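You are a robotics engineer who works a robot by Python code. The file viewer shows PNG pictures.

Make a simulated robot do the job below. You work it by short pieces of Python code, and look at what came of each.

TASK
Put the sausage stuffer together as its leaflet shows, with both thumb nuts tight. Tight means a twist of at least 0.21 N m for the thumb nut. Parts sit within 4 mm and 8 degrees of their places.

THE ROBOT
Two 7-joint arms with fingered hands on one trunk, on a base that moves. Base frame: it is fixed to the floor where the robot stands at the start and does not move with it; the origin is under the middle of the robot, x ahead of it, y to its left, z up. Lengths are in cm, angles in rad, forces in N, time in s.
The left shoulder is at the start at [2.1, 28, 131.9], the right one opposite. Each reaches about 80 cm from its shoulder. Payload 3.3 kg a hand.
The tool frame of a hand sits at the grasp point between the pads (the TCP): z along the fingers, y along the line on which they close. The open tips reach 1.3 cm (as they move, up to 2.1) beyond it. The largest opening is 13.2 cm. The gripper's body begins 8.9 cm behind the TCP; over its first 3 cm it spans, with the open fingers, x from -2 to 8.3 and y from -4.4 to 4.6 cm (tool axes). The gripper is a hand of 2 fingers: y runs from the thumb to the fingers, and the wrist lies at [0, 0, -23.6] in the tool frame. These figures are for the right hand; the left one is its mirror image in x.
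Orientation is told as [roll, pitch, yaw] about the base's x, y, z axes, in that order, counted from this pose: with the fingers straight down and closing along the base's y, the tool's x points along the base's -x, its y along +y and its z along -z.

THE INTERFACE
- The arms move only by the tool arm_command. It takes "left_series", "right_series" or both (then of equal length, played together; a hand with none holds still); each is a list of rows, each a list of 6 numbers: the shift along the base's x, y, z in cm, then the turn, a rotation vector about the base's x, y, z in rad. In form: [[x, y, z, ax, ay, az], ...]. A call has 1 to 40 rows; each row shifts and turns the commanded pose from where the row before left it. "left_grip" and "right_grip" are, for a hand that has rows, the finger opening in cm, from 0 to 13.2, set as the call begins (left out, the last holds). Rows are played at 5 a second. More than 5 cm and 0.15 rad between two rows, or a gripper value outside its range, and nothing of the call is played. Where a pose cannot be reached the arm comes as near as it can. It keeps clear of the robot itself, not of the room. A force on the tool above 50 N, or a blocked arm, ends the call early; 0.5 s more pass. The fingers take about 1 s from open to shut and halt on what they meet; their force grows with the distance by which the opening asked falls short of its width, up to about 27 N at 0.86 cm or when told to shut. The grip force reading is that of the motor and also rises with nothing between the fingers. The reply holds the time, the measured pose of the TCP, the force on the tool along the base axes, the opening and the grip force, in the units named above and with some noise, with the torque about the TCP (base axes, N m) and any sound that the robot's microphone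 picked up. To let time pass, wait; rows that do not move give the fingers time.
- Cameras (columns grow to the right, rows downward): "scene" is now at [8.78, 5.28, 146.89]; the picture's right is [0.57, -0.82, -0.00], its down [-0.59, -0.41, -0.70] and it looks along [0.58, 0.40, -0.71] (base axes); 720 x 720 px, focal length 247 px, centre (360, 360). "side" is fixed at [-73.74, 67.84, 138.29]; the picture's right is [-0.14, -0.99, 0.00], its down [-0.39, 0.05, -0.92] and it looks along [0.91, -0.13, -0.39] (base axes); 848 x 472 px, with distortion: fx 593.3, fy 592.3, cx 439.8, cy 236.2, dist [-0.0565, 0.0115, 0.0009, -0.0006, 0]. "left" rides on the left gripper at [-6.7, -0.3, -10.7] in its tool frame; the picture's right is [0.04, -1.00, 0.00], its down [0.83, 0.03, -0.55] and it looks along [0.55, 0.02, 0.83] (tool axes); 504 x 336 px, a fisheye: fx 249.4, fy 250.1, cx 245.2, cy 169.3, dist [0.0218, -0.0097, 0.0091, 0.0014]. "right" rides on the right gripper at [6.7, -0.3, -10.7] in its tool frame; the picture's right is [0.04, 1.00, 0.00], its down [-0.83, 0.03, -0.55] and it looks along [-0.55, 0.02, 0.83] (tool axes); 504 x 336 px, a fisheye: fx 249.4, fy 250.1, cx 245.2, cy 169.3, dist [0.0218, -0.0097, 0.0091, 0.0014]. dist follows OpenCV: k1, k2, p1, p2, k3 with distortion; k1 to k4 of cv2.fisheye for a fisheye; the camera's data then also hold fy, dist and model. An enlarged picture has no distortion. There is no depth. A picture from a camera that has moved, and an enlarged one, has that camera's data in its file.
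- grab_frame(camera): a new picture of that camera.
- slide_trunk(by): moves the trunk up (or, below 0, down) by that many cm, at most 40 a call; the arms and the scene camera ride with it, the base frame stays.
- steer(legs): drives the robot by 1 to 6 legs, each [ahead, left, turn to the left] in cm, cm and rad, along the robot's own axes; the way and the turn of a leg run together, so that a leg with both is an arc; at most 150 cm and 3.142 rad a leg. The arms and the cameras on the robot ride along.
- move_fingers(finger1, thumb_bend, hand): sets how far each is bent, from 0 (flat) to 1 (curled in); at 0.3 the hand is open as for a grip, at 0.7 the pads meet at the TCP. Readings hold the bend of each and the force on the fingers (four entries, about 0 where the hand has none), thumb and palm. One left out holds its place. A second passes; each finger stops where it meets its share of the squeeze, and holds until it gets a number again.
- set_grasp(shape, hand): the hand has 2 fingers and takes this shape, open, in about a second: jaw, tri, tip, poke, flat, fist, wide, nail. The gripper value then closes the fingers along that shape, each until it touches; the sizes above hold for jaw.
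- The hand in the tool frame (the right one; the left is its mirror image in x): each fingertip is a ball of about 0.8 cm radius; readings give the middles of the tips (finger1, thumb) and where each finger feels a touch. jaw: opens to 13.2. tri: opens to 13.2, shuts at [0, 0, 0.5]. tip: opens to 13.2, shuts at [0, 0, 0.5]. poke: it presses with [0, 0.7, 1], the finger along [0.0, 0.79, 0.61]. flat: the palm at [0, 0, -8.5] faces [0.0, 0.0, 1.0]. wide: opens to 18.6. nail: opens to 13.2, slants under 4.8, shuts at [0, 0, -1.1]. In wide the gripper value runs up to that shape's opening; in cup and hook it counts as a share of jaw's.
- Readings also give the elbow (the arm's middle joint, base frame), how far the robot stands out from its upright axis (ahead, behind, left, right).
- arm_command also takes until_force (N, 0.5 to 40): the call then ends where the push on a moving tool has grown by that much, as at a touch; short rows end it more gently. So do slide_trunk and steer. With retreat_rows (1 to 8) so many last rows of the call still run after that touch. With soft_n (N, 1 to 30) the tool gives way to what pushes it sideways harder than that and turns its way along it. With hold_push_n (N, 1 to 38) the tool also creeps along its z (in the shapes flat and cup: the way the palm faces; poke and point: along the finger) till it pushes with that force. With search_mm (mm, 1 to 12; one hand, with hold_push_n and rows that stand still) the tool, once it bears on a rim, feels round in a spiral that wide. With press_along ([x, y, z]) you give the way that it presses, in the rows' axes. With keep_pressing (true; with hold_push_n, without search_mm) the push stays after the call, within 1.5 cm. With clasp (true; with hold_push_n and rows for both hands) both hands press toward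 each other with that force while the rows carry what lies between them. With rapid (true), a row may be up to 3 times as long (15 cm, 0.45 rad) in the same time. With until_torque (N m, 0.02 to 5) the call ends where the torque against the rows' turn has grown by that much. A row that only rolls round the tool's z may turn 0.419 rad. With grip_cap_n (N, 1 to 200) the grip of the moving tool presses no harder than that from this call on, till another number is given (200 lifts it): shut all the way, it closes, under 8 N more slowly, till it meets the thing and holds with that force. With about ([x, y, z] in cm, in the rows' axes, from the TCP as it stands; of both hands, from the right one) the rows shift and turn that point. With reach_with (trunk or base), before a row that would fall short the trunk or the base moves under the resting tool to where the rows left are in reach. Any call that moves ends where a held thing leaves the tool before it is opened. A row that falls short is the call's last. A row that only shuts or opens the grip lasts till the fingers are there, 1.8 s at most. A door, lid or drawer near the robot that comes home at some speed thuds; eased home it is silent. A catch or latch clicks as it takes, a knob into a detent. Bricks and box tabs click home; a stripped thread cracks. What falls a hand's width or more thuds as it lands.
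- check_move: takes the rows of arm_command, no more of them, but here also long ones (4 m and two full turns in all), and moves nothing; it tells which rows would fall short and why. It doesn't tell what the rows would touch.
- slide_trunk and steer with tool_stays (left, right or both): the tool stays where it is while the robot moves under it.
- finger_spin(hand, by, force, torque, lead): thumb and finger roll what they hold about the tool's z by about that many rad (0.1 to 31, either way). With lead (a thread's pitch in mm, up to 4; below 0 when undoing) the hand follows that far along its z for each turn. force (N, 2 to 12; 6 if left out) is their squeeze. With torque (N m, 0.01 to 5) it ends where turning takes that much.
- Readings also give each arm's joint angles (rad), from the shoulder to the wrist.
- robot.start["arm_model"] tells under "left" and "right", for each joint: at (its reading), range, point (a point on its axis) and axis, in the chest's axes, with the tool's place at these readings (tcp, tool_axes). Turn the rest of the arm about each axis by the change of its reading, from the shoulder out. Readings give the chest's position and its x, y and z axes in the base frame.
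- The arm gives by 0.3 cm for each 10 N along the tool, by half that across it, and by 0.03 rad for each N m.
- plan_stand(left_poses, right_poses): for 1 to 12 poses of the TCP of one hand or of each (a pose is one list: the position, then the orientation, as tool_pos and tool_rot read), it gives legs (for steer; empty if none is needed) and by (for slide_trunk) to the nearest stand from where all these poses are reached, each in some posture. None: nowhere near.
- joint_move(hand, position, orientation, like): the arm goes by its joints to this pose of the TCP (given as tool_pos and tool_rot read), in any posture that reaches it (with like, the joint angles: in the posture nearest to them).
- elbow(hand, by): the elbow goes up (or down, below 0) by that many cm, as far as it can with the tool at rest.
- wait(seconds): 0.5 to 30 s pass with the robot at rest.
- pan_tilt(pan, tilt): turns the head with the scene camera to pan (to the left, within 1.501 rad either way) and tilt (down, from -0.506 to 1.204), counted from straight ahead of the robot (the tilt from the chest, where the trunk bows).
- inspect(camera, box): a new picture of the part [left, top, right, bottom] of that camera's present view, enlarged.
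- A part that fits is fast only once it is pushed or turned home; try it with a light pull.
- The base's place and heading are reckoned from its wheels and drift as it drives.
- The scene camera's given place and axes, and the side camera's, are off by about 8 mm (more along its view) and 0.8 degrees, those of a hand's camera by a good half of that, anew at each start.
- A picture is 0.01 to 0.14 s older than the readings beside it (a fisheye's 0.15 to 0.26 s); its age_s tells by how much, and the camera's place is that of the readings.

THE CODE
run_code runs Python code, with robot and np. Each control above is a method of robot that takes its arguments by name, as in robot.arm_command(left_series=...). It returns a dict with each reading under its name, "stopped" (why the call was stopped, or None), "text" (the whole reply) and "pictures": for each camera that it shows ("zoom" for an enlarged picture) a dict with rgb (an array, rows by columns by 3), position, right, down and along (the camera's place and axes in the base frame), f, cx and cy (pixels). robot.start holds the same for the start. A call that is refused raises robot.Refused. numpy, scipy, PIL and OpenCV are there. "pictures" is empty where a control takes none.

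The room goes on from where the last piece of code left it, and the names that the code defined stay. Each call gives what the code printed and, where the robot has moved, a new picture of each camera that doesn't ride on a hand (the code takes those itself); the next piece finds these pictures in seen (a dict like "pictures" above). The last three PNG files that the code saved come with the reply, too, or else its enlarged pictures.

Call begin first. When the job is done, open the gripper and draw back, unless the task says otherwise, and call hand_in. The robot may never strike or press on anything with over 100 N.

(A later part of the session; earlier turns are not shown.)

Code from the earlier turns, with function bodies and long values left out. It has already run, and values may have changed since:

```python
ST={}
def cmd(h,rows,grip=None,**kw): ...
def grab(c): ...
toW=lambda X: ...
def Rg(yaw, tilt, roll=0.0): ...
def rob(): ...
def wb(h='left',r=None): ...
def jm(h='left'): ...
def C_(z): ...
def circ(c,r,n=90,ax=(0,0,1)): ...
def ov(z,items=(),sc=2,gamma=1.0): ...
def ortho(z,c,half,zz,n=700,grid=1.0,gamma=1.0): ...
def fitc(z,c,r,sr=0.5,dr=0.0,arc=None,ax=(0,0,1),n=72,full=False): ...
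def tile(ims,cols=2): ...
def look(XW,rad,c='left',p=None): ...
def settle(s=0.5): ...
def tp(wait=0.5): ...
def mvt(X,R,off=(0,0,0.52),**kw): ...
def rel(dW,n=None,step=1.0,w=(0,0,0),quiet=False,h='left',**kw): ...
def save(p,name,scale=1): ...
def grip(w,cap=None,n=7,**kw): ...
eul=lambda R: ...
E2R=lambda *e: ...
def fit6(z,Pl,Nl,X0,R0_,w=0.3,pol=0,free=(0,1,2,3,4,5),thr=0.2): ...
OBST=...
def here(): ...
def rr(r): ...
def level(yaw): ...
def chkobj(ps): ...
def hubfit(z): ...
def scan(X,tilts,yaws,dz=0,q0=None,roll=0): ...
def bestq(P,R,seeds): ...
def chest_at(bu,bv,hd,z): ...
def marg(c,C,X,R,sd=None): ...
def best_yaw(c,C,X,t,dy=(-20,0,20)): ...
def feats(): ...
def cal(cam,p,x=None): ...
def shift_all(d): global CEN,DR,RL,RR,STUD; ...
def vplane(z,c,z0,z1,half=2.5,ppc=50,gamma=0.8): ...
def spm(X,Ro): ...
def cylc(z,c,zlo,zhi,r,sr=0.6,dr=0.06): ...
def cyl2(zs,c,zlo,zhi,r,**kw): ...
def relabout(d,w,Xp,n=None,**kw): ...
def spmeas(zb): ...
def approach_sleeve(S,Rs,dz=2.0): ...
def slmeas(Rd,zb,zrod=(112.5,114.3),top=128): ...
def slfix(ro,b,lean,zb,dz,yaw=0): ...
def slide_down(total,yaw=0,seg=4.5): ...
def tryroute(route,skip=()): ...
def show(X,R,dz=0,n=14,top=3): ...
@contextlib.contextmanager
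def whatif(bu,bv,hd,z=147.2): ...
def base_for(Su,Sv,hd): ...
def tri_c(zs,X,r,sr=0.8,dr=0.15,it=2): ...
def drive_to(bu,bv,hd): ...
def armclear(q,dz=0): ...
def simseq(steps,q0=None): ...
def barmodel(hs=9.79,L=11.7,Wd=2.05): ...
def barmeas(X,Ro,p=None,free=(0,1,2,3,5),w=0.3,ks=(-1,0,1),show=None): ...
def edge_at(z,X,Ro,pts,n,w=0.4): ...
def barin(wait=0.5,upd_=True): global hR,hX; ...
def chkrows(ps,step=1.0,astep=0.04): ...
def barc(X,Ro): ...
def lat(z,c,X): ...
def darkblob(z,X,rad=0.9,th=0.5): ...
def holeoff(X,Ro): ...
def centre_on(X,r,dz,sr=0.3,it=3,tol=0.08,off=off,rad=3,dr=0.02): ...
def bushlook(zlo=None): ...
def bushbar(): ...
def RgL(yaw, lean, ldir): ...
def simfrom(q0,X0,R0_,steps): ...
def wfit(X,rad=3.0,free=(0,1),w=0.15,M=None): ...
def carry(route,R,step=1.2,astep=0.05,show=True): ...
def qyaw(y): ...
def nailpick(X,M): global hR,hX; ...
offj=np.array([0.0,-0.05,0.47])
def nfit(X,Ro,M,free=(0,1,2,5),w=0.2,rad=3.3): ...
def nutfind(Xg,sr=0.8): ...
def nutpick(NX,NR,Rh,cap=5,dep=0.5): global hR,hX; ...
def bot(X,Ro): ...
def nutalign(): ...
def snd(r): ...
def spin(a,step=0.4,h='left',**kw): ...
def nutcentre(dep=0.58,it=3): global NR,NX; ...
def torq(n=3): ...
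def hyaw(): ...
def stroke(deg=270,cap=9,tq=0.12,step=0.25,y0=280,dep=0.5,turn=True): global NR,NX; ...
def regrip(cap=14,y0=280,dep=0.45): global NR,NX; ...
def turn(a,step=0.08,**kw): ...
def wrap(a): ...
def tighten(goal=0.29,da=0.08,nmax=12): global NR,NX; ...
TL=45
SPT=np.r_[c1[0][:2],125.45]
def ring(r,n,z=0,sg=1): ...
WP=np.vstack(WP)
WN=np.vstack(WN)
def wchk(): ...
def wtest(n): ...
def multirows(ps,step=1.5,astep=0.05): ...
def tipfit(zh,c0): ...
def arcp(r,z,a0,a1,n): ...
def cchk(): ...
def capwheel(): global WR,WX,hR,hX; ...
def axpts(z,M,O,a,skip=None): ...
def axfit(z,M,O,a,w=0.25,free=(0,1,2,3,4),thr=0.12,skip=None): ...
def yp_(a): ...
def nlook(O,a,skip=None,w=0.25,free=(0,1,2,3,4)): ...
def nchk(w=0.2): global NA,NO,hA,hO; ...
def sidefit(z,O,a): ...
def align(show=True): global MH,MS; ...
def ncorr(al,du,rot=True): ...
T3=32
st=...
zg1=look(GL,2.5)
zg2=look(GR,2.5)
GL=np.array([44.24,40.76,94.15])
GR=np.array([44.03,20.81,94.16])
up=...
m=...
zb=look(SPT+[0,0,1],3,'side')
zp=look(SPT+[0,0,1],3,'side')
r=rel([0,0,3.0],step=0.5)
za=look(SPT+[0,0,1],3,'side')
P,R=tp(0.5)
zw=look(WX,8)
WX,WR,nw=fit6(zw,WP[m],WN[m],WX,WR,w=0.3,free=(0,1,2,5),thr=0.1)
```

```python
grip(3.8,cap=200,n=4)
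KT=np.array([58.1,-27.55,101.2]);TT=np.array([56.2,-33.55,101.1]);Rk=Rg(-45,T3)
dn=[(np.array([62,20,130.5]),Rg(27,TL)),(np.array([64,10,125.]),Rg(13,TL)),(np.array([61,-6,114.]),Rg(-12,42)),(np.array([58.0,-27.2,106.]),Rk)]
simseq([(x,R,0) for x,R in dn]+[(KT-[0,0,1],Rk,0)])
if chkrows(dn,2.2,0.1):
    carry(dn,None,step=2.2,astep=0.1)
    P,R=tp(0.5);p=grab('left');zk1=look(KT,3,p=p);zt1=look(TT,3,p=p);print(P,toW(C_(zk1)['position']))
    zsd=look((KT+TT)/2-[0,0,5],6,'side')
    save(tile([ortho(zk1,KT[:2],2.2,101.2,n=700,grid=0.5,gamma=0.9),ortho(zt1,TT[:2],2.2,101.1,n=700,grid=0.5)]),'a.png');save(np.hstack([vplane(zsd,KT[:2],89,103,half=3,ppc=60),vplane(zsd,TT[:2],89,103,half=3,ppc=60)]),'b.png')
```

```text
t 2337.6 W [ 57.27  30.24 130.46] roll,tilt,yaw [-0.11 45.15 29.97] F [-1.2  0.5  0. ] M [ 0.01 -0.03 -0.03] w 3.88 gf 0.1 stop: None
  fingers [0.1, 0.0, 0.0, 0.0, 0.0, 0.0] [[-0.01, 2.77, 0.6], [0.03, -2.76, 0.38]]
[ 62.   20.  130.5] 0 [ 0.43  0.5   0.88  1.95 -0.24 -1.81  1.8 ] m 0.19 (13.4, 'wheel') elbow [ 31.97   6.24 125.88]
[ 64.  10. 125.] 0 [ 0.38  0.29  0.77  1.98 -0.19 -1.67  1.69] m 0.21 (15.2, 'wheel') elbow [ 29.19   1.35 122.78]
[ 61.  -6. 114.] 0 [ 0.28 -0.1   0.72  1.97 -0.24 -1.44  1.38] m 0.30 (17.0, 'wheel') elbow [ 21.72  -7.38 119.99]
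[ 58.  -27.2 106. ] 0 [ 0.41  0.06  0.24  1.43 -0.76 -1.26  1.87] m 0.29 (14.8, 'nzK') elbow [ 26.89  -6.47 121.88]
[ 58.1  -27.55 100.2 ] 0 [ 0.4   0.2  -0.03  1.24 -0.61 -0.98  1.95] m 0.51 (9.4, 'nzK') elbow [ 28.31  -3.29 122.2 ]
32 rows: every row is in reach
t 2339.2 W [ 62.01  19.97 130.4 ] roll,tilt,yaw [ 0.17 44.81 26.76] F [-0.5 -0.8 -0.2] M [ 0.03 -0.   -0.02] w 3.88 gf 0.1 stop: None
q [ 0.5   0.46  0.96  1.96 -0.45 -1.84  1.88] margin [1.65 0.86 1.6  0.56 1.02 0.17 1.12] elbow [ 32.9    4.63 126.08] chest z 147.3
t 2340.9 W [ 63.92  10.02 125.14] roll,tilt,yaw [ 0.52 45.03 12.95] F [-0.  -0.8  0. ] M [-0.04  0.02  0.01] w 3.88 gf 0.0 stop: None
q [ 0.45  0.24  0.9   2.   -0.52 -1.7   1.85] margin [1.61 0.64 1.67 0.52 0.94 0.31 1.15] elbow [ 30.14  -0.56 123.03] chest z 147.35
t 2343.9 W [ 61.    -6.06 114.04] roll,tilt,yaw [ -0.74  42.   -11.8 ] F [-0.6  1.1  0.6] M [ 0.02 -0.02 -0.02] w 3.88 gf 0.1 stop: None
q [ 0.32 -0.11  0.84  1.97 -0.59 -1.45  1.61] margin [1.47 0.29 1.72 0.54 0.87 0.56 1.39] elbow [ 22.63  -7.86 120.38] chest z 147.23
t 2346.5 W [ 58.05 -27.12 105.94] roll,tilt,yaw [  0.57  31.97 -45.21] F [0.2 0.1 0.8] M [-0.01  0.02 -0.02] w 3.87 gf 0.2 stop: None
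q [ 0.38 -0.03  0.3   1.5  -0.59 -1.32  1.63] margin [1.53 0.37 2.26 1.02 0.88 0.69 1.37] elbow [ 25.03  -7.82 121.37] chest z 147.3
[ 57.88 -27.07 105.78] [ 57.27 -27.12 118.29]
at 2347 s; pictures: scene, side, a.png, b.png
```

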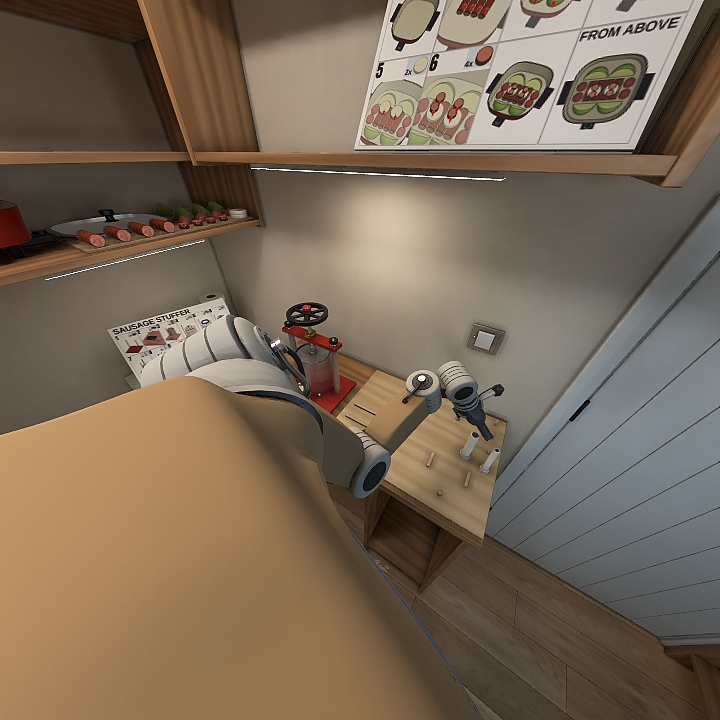

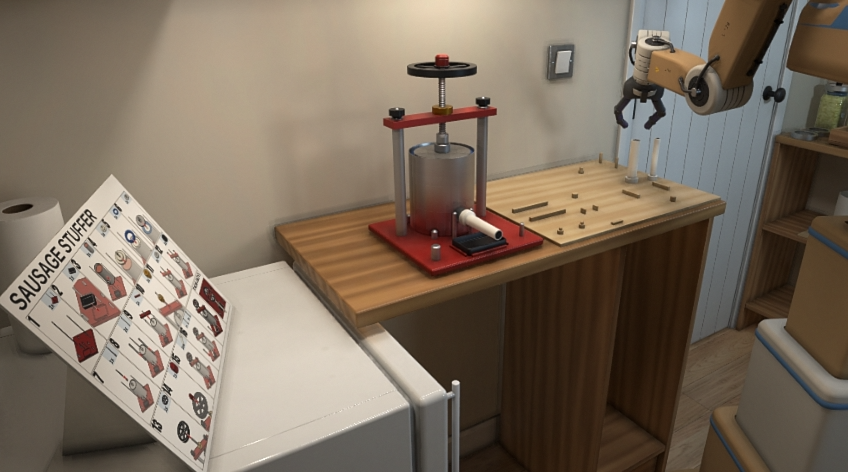

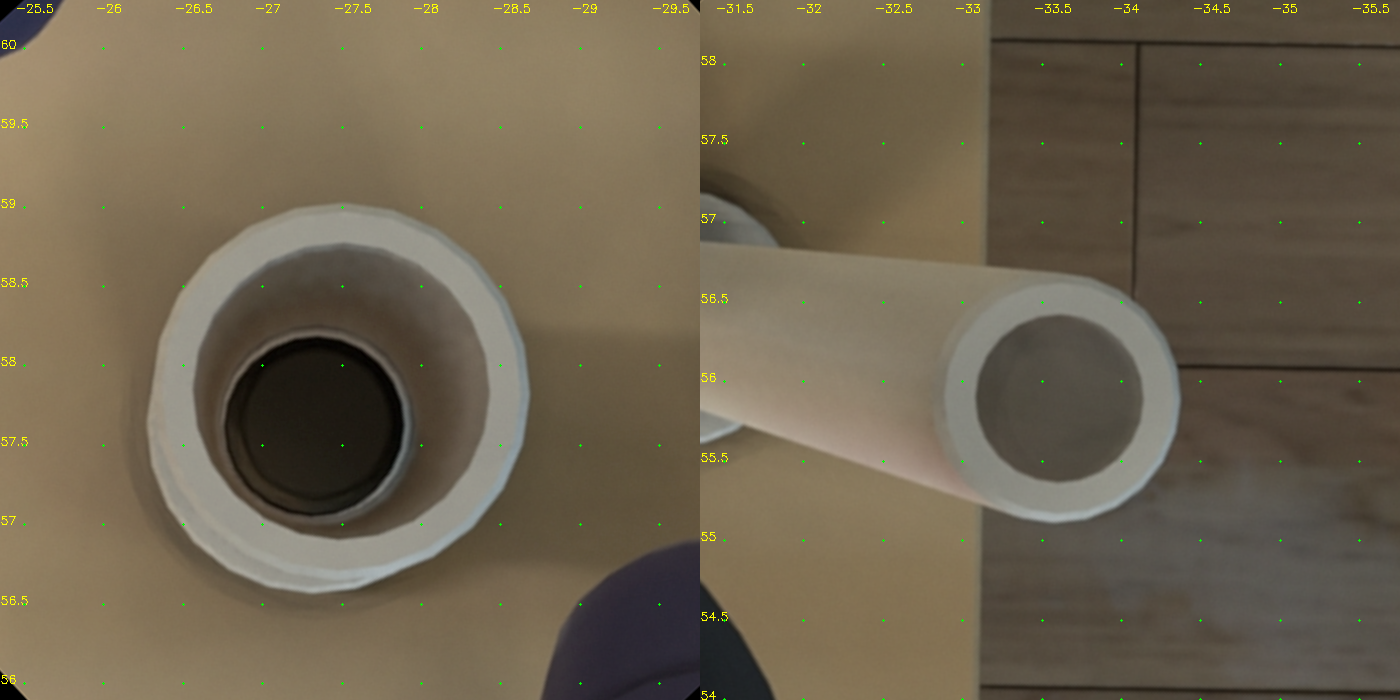

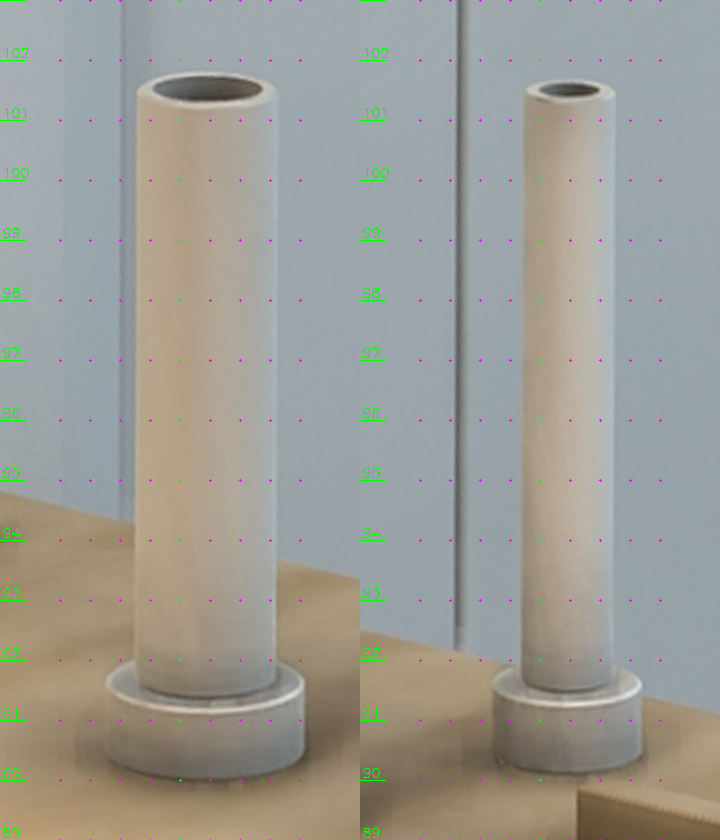

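```python
def tubemodel(ro,ri,rf):
    ps=[arcp(ro,-0.04,0,350,36),arcp(ri,0,0,350,36),arcp(ri,-11.0,0,350,36)]
    return np.vstack([p[0] for p in ps]),np.vstack([p[1] for p in ps])
KP,KN=tubemodel(1.15,0.905,1.65)
top_=np.arange(72)
KX,KR,n=fit6(zk1,KP[top_],KN[top_],[57.8,-27.48,101.72],E2R(0,0,-45),w=0.1,free=(0,1),thr=0.1);print(KX,n)
print(fitc(zk1,KX,1.15,sr=0.1,dr=0.05),fitc(zk1,KX,0.9,sr=0.1,dr=0.05),fitc(zk1,KX-[0,0,11],0.9,sr=0.2,dr=0.06))
T3=30;Rk=Rg(-45,T3);DG=2.0
mvt(KX+[0,0,0.3],Rk,off=offj,step=0.8,astep=0.03,until_force=2.5)
def tlook(X,Pl,Nl,free=(0,1),w=0.3):
    P,R=tp(0.5);z=look(X,2.2);X2,_,n=fit6(z,Pl[top_],Nl[top_],X,np.eye(3),w=w,free=(0,1),thr=0.1)
    X2,_,n=fit6(z,Pl[top_],Nl[top_],X2,np.eye(3),w=0.06,free=free,thr=0.1);return z,X2,n,P,R
def tfind(X,ro,ri):
    P,R=tp(0.5);z=look(X,2.2);c=fitc(z,X,ri,sr=0.45);c2=fitc(z,c[0],ro,sr=0.05);return z,(c[0]+c2[0])/2,(c[2],c2[2]),P,R
z,KX,n,P,R=tfind(KX,1.15,0.905);d=KX-[0,0,DG]-(P+R@offj);print(KX,n,d)
r=rel(d,step=0.3,until_force=2)
for i in range(3):
    z,KX,n,P,R=tfind(KX,1.15,0.905);d=KX-[0,0,DG]-(P+R@offj);print(KX,n,d)
    if np.abs(d[:2]).max()<0.06 or i==2: break
    rel(np.r_[d[:2],0],step=0.15,until_force=2,quiet=True)
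save(tile([ov(z,[KP+KX],sc=1.3),look(KX-[0,0,3],6,'side')['rgb']]),'a.png')
```

```text
[ 57.82 -27.49 101.72] 69
(array([ 57.82, -27.48, 101.72]), 1.147, 57) (array([ 57.82, -27.49, 101.72]), 0.899, 72) (array([ 57.83, -27.45,  90.72]), 0.905, 72)
t 2348.8 W [ 57.55 -27.19 102.41] roll,tilt,yaw [ -0.23  29.85 -44.69] F [ 0.6 -0.3  1.1] M [ 0.02  0.01 -0.02] w 3.87 gf 0.1 stop: None
[ 57.82 -27.45 101.72] (72, 66) [ 0.11 -0.08 -2.24]
t 2351.4 W [ 57.72 -27.25 100.19] roll,tilt,yaw [ -0.34  29.85 -44.69] F [ 0.3 -0.6 -0.6] M [ 0.04 -0.01  0.01] w 3.87 gf 0.1 stop: None
[ 57.89 -27.35 101.72] (72, 70) [-0.    0.07  0.01]
[ 57.89 -27.37 101.72] (72, 70) [0.   0.06 0.02]
[ 57.89 -27.36 101.72] (72, 70) [ 0.04  0.02 -0.03]
at 2354 s; pictures: scene, side, a.png
```

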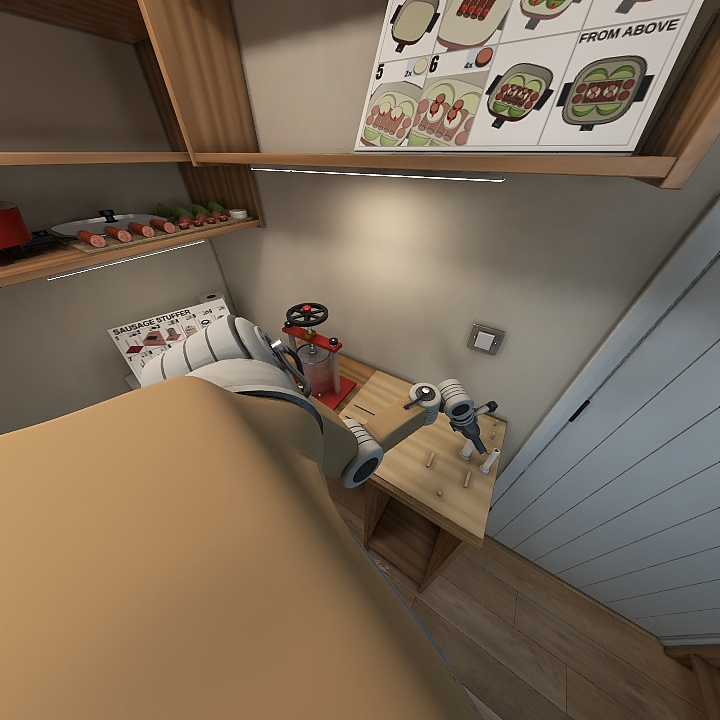

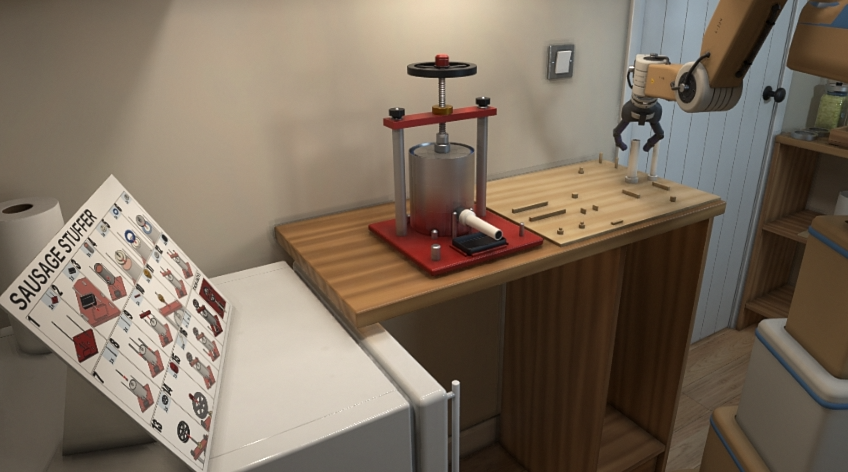

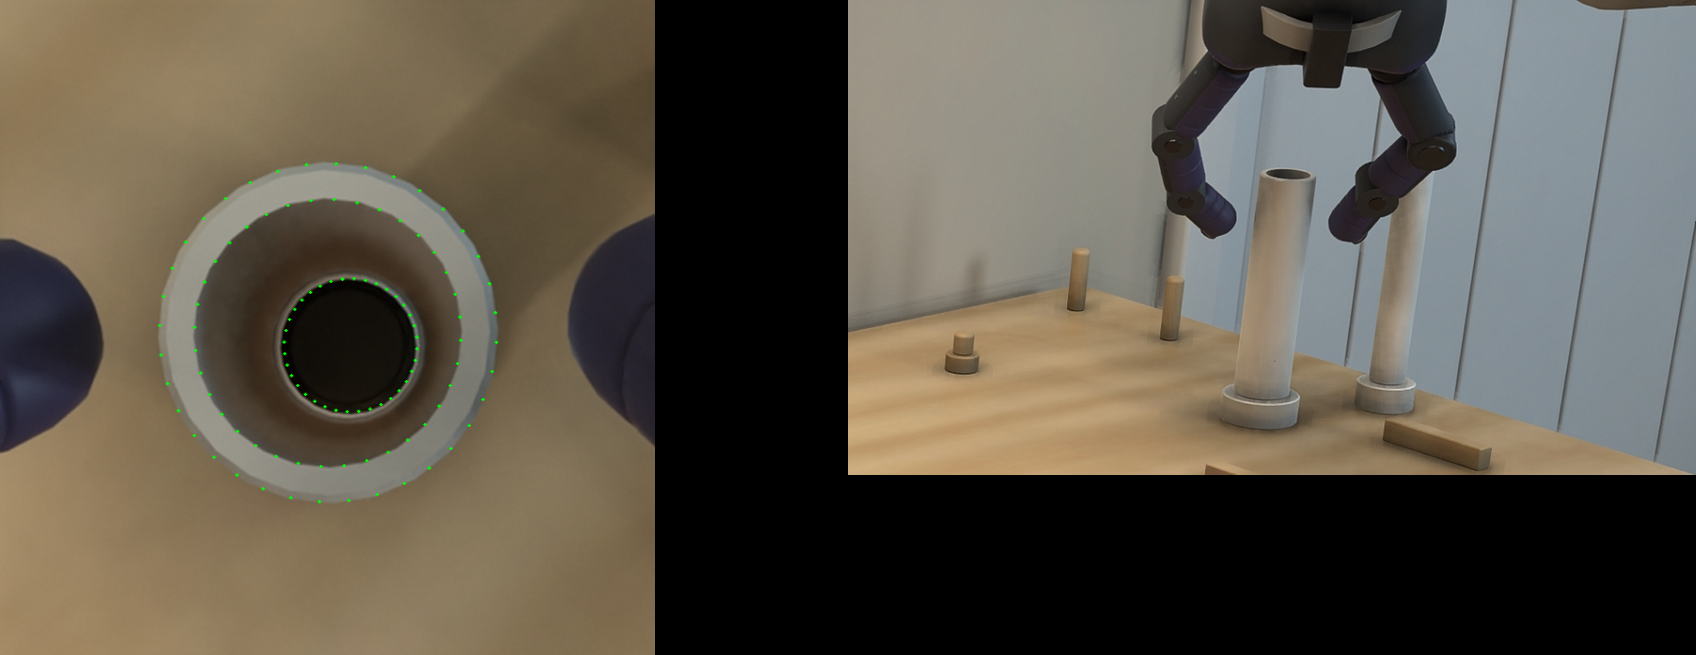

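```python
r=grip(0.0,cap=5,n=9);print(r['left_touch'])
TM=dict(ro=1.15,ri=0.905)
def tchk(init=None):
    global hT,hB
    P,R=tp(0.5);T=P+R@hT;B=P+R@hB;z=look(T,2.2)
    c=fitc(z,T,TM['ri'],sr=0.25,dr=0.03);Cc=toW(C_(z)['position']);T=Cc+(c[0]-Cc)*TM['ri']/c[1]
    B[2]=T[2]-11;b=fitc(z,B,TM['ri'],sr=0.5);B=b[0]
    hT=R.T@(T-P);hB=R.T@(B-P);lean=np.degrees((T-B)[:2]/11)
    print(ST['t'],'top',T,c[2],'bottom',B,b[2],'lean u,v',lean.round(1),'hT',hT,ST['left_finger forces'][0],ST['left_finger forces'][4],'F',toW(ST['left_ft_force']).round(1))
    return z,T,B
P,R=tp(0);hT=R.T@(KX-P);hB=R.T@(KX-[0,0,11]-P)
z,T,B=tchk()
r=rel([0,0,1.5],step=0.15,until_force=3);z,T,B=tchk()
if not r['stopped']:
    r=rel([0,0,2.0],step=0.2,until_force=3);z,T,B=tchk()
save(tile([ov(z,[circ(T,TM['ri'],36),circ(B,TM['ri'],36)],sc=1.3,gamma=0.7),look(T-[0,0,7],6,'side')['rgb']]),'a.png')
```

```text
t 2356.7 W [ 57.71 -27.25 100.21] roll,tilt,yaw [ -0.34  29.85 -44.69] F [ 0.  -0.2  0.1] M [-0.01 -0.01  0.  ] w 2.02 gf 5.4 stop: None
  fingers [4.5, 0.0, 0.0, 0.0, 4.4, 0.0] [[-0.01, 1.8, 0.49], [-0.01, -1.8, 0.43]]
[[0.03, 1.21, 0.53], [0.13, -1.17, 0.43]]
2357.2 top [ 57.89 -27.31 101.73] 72 bottom [ 57.89 -27.32  90.73] 49 lean u,v [-0.  0.] hT [-0.97  0.01 -1.26] 4.6 4.4 F [0.5 0.6 0.1]
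t 2359.5 W [ 57.78 -27.21 101.76] roll,tilt,yaw [ -0.34  29.85 -44.69] F [0.3 0.1 0.5] M [-0.01 -0.03  0.  ] w 2.02 gf 4.6 stop: None
2360.0 top [ 57.76 -27.2  103.18] 72 bottom [ 57.8  -27.24  92.18] 41 lean u,v [-0.2  0.2] hT [-0.95  0.02 -1.27] 4.6 4.5 F [-0.7  0.1 -0.1]
t 2362.3 W [ 57.67 -27.23 103.78] roll,tilt,yaw [ -0.34  29.85 -44.69] F [ 0.7 -0.4 -0.8] M [ 0.01 -0.02  0.02] w 2.02 gf 5.5 stop: None
2362.8 top [ 58.05 -27.29 105.25] 72 bottom [ 58.03 -27.29  94.25] 47 lean u,v [ 0.1 -0. ] hT [-0.96  0.01 -1.26] 4.6 4.5 F [ 0.9 -0.1 -1.3]
at 2363 s; pictures: scene, side, a.png
```

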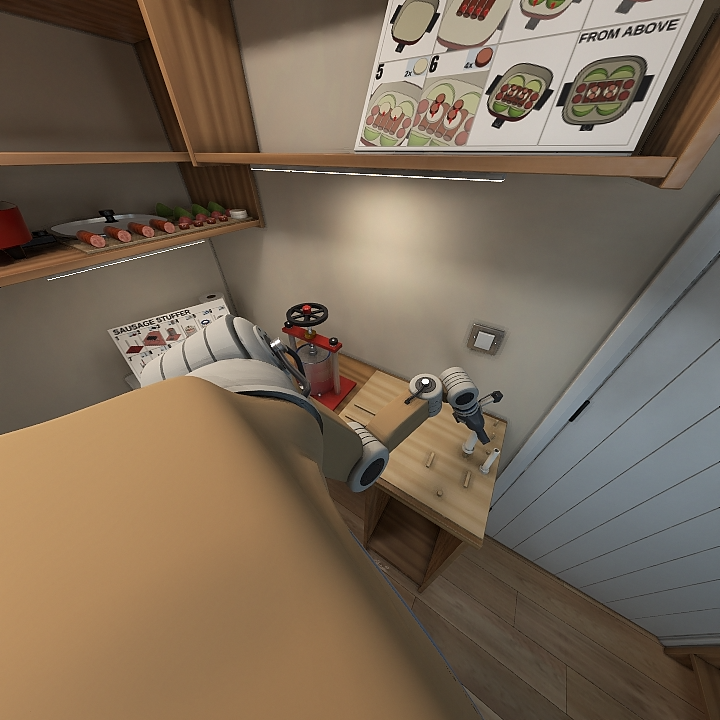

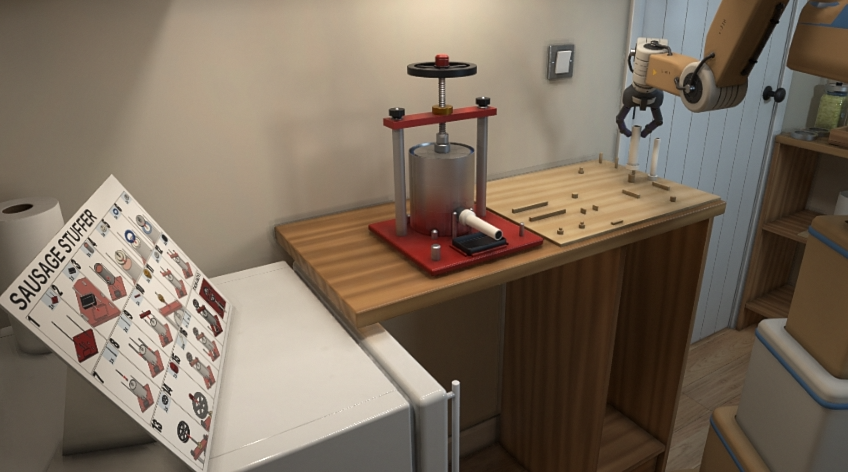

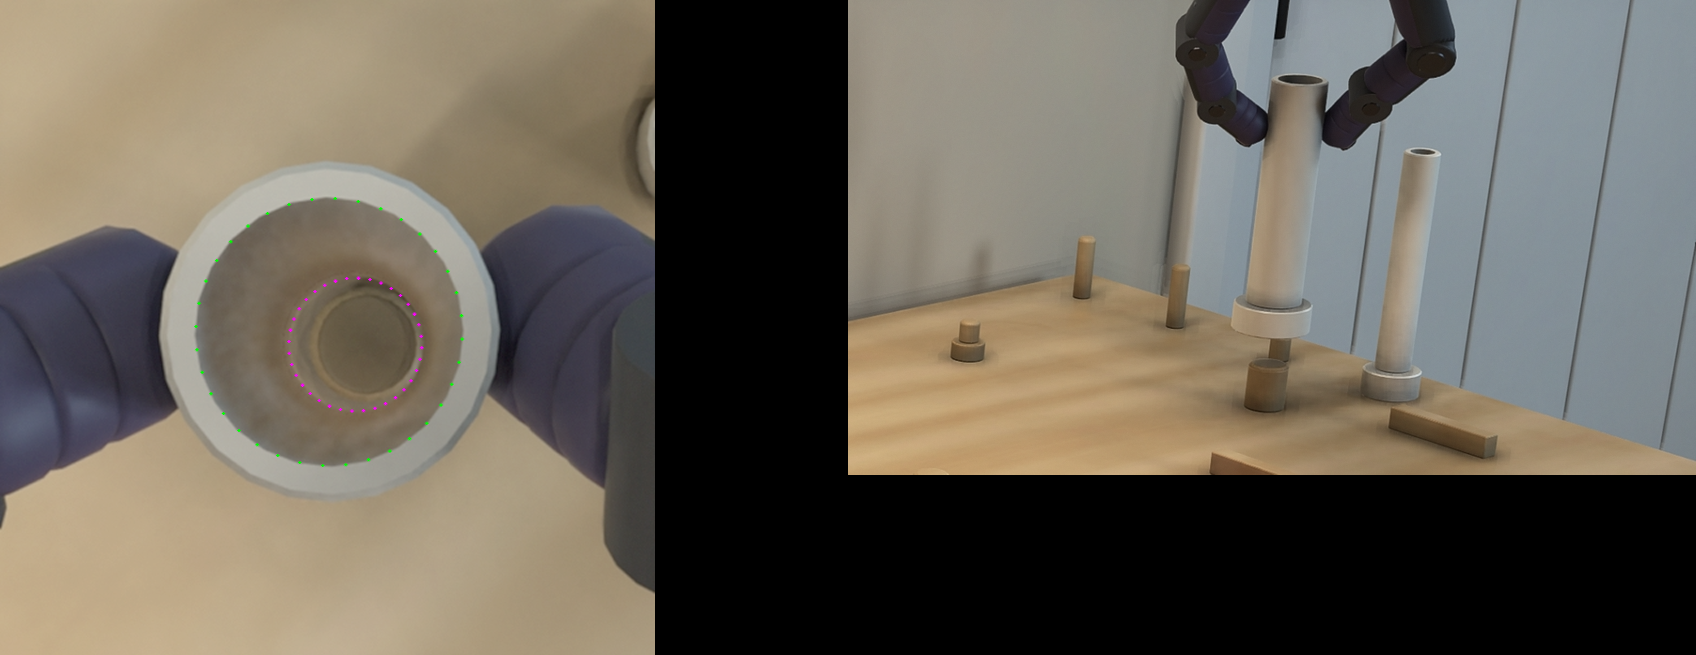

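```python
def krt(ys):
    pts=[(55,-12,104.2),(49,6,104.5),(44.5,19,107.3),(43.8,27,107.6),(43.8,36,107.6),(44.0,40.6,107.2),(44.0,40.6,104.4),(44.0,40.6,101)]
    return [(np.array(p,float),Rg(y,T3)) for p,y in zip(pts,ys)]
for ys in [(-20,10,30,42,52,55,55,55),(-20,15,42,58,68,70,70,70),(-25,-5,10,20,28,32,32,32)]:
    print(ys);rk=krt(ys);simseq([(x,R,0) for x,R in rk]);chkrows(rk,2.4,0.1)
```

```text
(-20, 10, 30, 42, 52, 55, 55, 55)
[ 55.  -12.  104.2] 0 [ 0.1   0.13  0.45  1.78 -0.9  -1.32  2.26] m 0.45 (13.9, 'nzK') elbow [ 20.81  -0.03 119.31]
[ 49.    6.  104.5] 0 [-0.06 -0.06  0.99  2.04 -0.95 -1.38  2.28] m 0.35 (16.5, 'bar0') elbow [ 13.94  -0.77 118.38]
[ 44.5  19.  107.3] 0 [ 0.26 -0.1   1.61  2.1  -0.91 -1.53  1.89] m 0.24 (14.3, 'wheel') elbow [ 19.85  -5.46 119.32]
[ 43.8  27.  107.6] 0 [ 0.12  0.1   1.58  1.94 -0.88 -1.52  2.13] m 0.33 (10.6, 'wheel') elbow [ 19.48   1.54 119.13]
[ 43.8  36.  107.6] 0 [-0.06  0.33  1.52  1.65 -0.74 -1.42  2.29] m 0.50 (7.9, 'wheel') elbow [ 18.61   9.74 121.09]
[ 44.   40.6 107.2] 0 [-0.14  0.45  1.5   1.45 -0.65 -1.32  2.29] m 0.61 (7.7, 'wheel') elbow [ 18.7   13.37 122.96]
[ 44.   40.6 104.4] 0 [-0.2   0.44  1.42  1.38 -0.57 -1.21  2.3 ] m 0.70 (7.8, 'wheel') elbow [ 17.52  13.75 122.98]
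[ 44.   40.6 101. ] 0 [-0.24  0.44  1.33  1.27 -0.46 -1.08  2.3 ] m 0.70 (7.8, 'wheel') elbow [ 16.85  14.09 123.1 ]
35 rows: every row is in reach
(-20, 15, 42, 58, 68, 70, 70, 70)
[ 55.  -12.  104.2] 0 [ 0.1   0.13  0.45  1.78 -0.9  -1.32  2.26] m 0.45 (13.9, 'nzK') elbow [ 20.81  -0.03 119.31]
[ 49.    6.  104.5] 0 [-0.17  0.05  0.81  2.05 -0.8  -1.39  2.44] m 0.45 (16.8, 'bar0') elbow [ 12.94   2.89 118.71]
[ 44.5  19.  107.3] 0 [-0.07 -0.01  1.2   2.1  -0.74 -1.55  2.41] m 0.37 (14.2, 'bar0') elbow [ 14.02   1.1  118.49]
[ 43.8  27.  107.6] 0 [-0.18  0.18  1.14  1.95 -0.36 -1.56  2.42] m 0.42 (9.8, 'wheel') elbow [ 14.24   7.05 119.66]
[ 43.8  36.  107.6] 0 [-0.18  0.37  1.23  1.66 -0.27 -1.49  2.4 ] m 0.46 (6.1, 'wheel') elbow [ 17.12  11.49 121.66]
[ 44.   40.6 107.2] 0 [-0.18  0.47  1.29  1.46 -0.28 -1.4   2.38] m 0.53 (5.8, 'wheel') elbow [ 18.65  13.8  123.22]
[ 44.   40.6 104.4] 0 [-0.2   0.47  1.24  1.38 -0.23 -1.31  2.4 ] m 0.60 (5.6, 'wheel') elbow [ 18.14  13.88 123.17]
[ 44.   40.6 101. ] 0 [-0.21  0.47  1.17  1.27 -0.17 -1.19  2.4 ] m 0.60 (5.6, 'wheel') elbow [ 18.07  13.86 123.14]
35 rows: every row is in reach
(-25, -5, 10, 20, 28, 32, 32, 32)
[ 55.  -12.  104.2] 0 [ 0.15  0.04  0.6   1.76 -0.97 -1.34  2.08] m 0.44 (13.9, 'nzK') elbow [ 20.64  -2.59 119.25]
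[ 49.    6.  104.5] 0 [ 0.46 -0.26  1.63  2.02 -0.94 -1.51  1.29] m 0.12 (15.2, 'bar0') elbow [ 21.87 -12.17 121.66]
[ 44.5  19.  107.3] 0 [ 0.68  0.02  2.05  2.05 -0.84 -1.68  0.94] m 0.16 (13.6, 'wheel') elbow [ 30.02  -7.9  124.26]
[ 43.8  27.  107.6] 0 [ 0.5   0.16  1.95  1.9  -0.68 -1.64  1.07] m 0.33 (11.2, 'wheel') elbow [ 28.19  -1.83 122.27]
[ 43.8  36.  107.6] 0 [ 0.29  0.36  1.88  1.61 -0.53 -1.53  1.19] m 0.38 (10.0, 'wheel') elbow [ 25.96   5.91 122.17]
[ 44.   40.6 107.2] 0 [ 0.17  0.47  1.85  1.41 -0.47 -1.42  1.27] m 0.50 (10.0, 'wheel') elbow [ 24.7    9.99 123.13]
[ 44.   40.6 104.4] 0 [ 0.14  0.45  1.83  1.33 -0.45 -1.32  1.27] m 0.60 (10.3, 'wheel') elbow [ 23.68  10.01 122.7 ]
[ 44.   40.6 101. ] 0 [ 0.09  0.43  1.81  1.21 -0.41 -1.19  1.25] m 0.71 (10.3, 'wheel') elbow [ 22.7   10.27 122.45]
35 rows: every row is in reach
at 2363 s; pictures: scene, side
```

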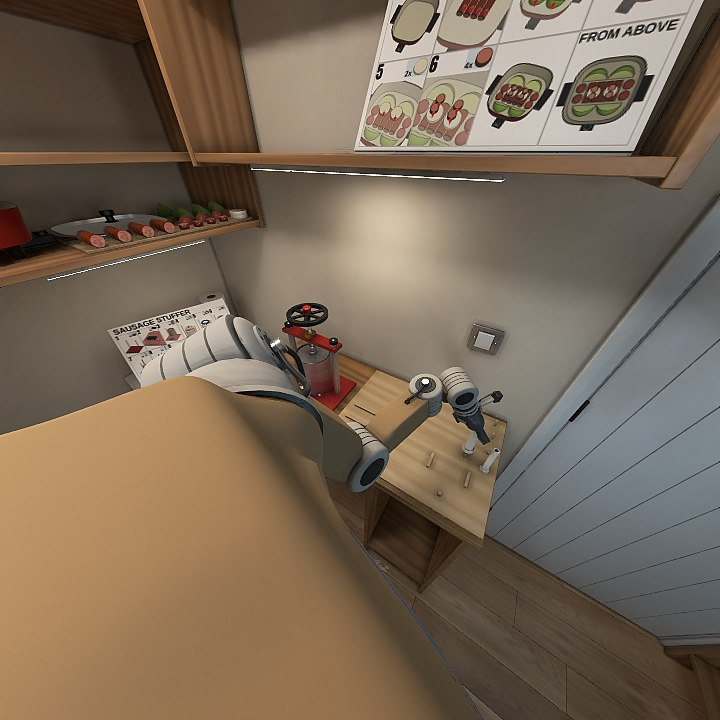

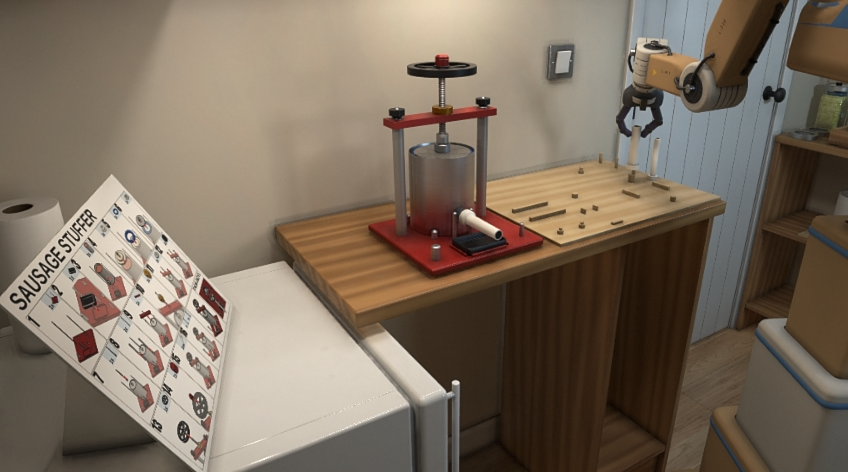

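```python
rk=krt((-20,10,30,42,52,55,55,55))
rows=multirows(rk[:3],1.35,0.045);t=robot.check_move(left_series=rows[:40])['text'].split('\n')[0];print(len(rows),t)
assert 'every row' in t and len(rows)<=40
r=cmd('left',rows);wb('left',r);snd(r);jm()
assert not r['stopped']
z,T,B=tchk()
assert B[2]>97.55 and np.abs((T-B)[:2]).max()<0.6
rows=multirows(rk[3:7],1.0,0.04);t=robot.check_move(left_series=rows[:40])['text'].split('\n')[0];print(len(rows),t)
assert 'every row' in t and len(rows)<=40
r=cmd('left',rows);wb('left',r);snd(r);jm()
z,T,B=tchk();zsd=look(GL+[0,0,2],5,'side')
save(tile([ov(z,[circ(T,TM['ri'],36),circ(B,TM['ri'],36),circ(GL,0.66,36)],sc=1.5,gamma=0.8),zsd['rgb']]),'a.png')
```

```text
38 every row is in reach
t 2371.0 W [ 44.69  19.15 107.39] roll,tilt,yaw [ 0.23 30.14 29.85] F [-0.2  0.4  0.2] M [0.   0.01 0.01] w 2.02 gf 4.9 stop: None
q [ 0.13 -0.14  1.38  2.14 -0.37 -1.52  1.59] margin [1.28 0.26 1.18 0.38 1.1  0.49 1.41] elbow [ 16.64  -4.74 118.59] chest z 147.26
2371.5 top [ 44.74  19.06 108.91] 72 bottom [44.73 19.16 97.91] 61 lean u,v [ 0.1 -0.5] hT [-0.96  0.02 -1.24] 4.4 4.4 F [-0.   0.2  0.5]
25 every row is in reach
t 2377.5 W [ 43.95  40.47 104.15] roll,tilt,yaw [-0.06 30.37 54.83] F [ 0.6 -0.7  0.1] M [-0.01  0.04  0.01] w 1.97 gf 5.1 stop: None
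q [-0.04  0.36  1.47  1.46 -0.18 -1.28  1.8 ] margin [1.11 0.76 1.09 1.06 1.28 0.73 1.2 ] elbow [ 19.89  10.22 121.08] chest z 147.22
2378.0 top [ 44.07  40.58 105.73] 72 bottom [44.21 40.59 94.73] 65 lean u,v [-0.7 -0.1] hT [-0.95  0.07 -1.24] 4.3 4.2 F [-0.1  0.7 -0.5]
at 2378 s; pictures: scene, side, a.png
```

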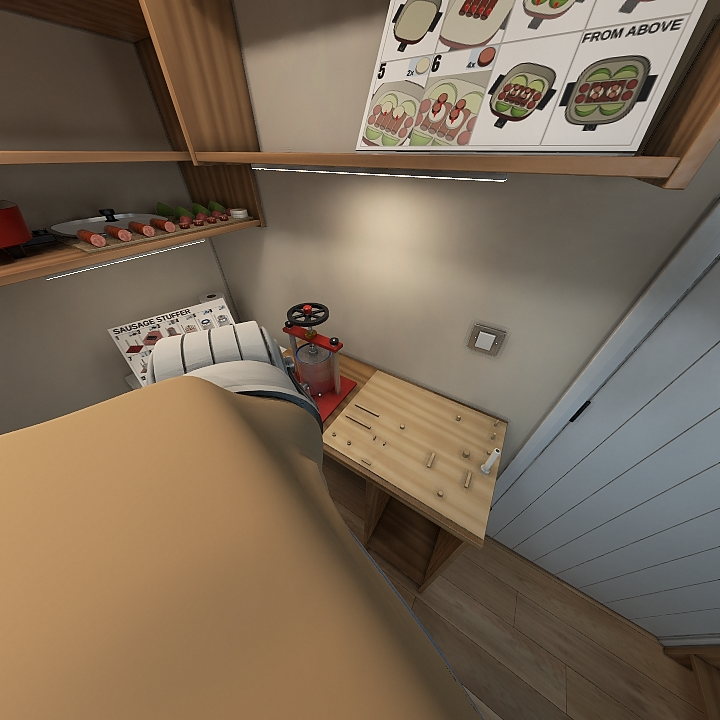

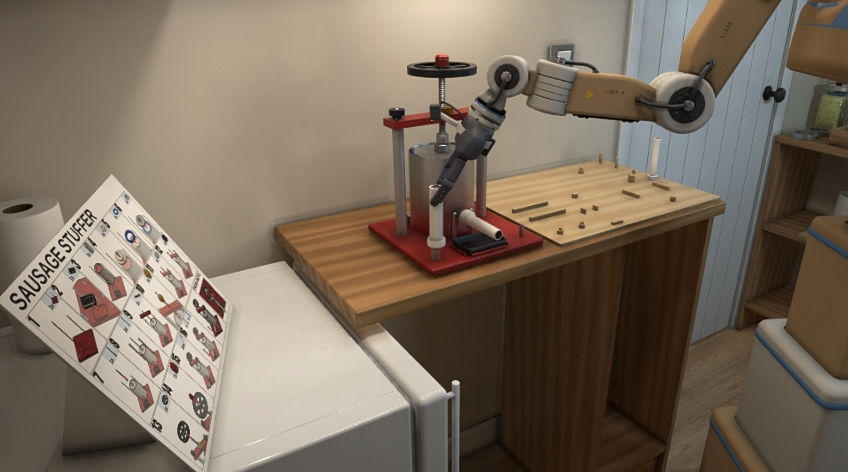

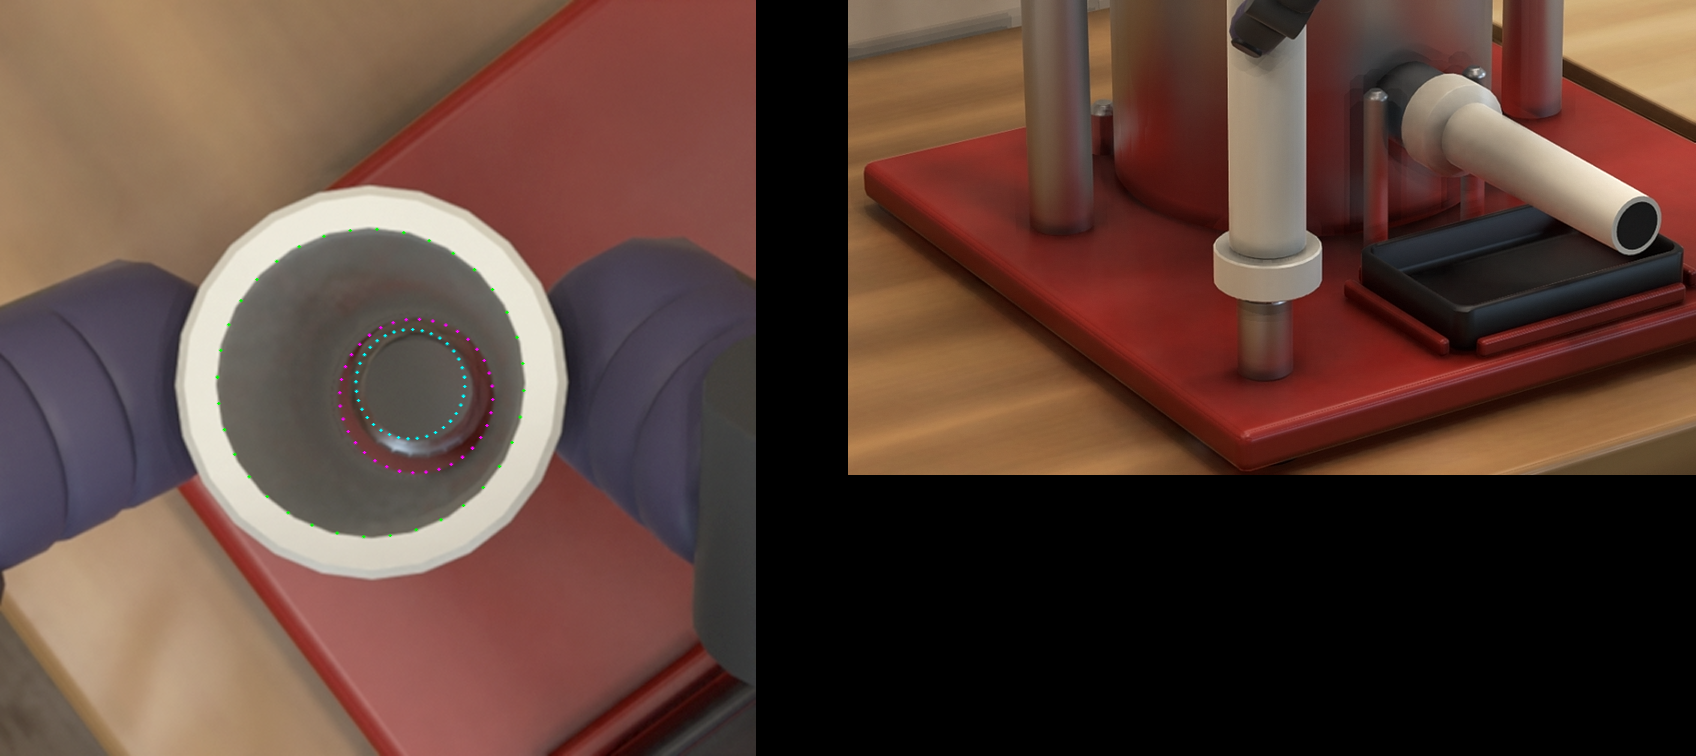

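```python
r=rel([0.04,0.07,-0.25],step=0.1,until_force=2)
r=rel([0,0,-1.2],step=0.08,until_force=2);snd(r);z,T,B=tchk()
if not r['stopped']:
    r=rel([0,0,-2.0],step=0.1,until_force=2);snd(r);z,T,B=tchk()
zsd=look(GL+[0,0,2],5,'side')
save(tile([ov(z,[circ(T,TM['ri'],36),circ(B,TM['ri'],36)],sc=1.5,gamma=0.8),zsd['rgb']]),'a.png')
```

```text
t 2379.0 W [ 44.24  40.54 103.98] roll,tilt,yaw [-0.06 30.37 54.83] F [-0.1  0.3 -0.8] M [-0.03 -0.03 -0.01] w 1.97 gf 4.6 stop: None
t 2382.2 W [ 44.1   40.55 102.89] roll,tilt,yaw [-0.06 30.37 54.83] F [0.2 0.5 0.2] M [ 0.01 -0.01  0.02] w 1.97 gf 4.8 stop: None
2382.7 top [ 44.17  40.64 104.33] 72 bottom [44.19 40.68 93.33] 47 lean u,v [-0.1 -0.2] hT [-0.96  0.07 -1.24] 4.4 4.3 F [ 0.7 -0.2 -0.6]
t 2387.2 W [ 44.17  40.52 101.07] roll,tilt,yaw [-0.06 30.37 54.83] F [0.6 0.6 0.1] M [-0.04 -0.   -0.01] w 1.99 gf 5.0 stop: stopped in row 20 (left hand): the force on the tool changed by as much as was asked; the commanded pose now lies on the row's line, as far along as the tool got
2387.8 top [ 44.12  40.63 102.67] 72 bottom [44.2  40.62 91.67] 35 lean u,v [-0.4  0. ] hT [-0.97  0.07 -1.26] 4.5 4.5 F [-0.6  0.1  1.5]
at 2388 s; pictures: scene, side, a.png
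```

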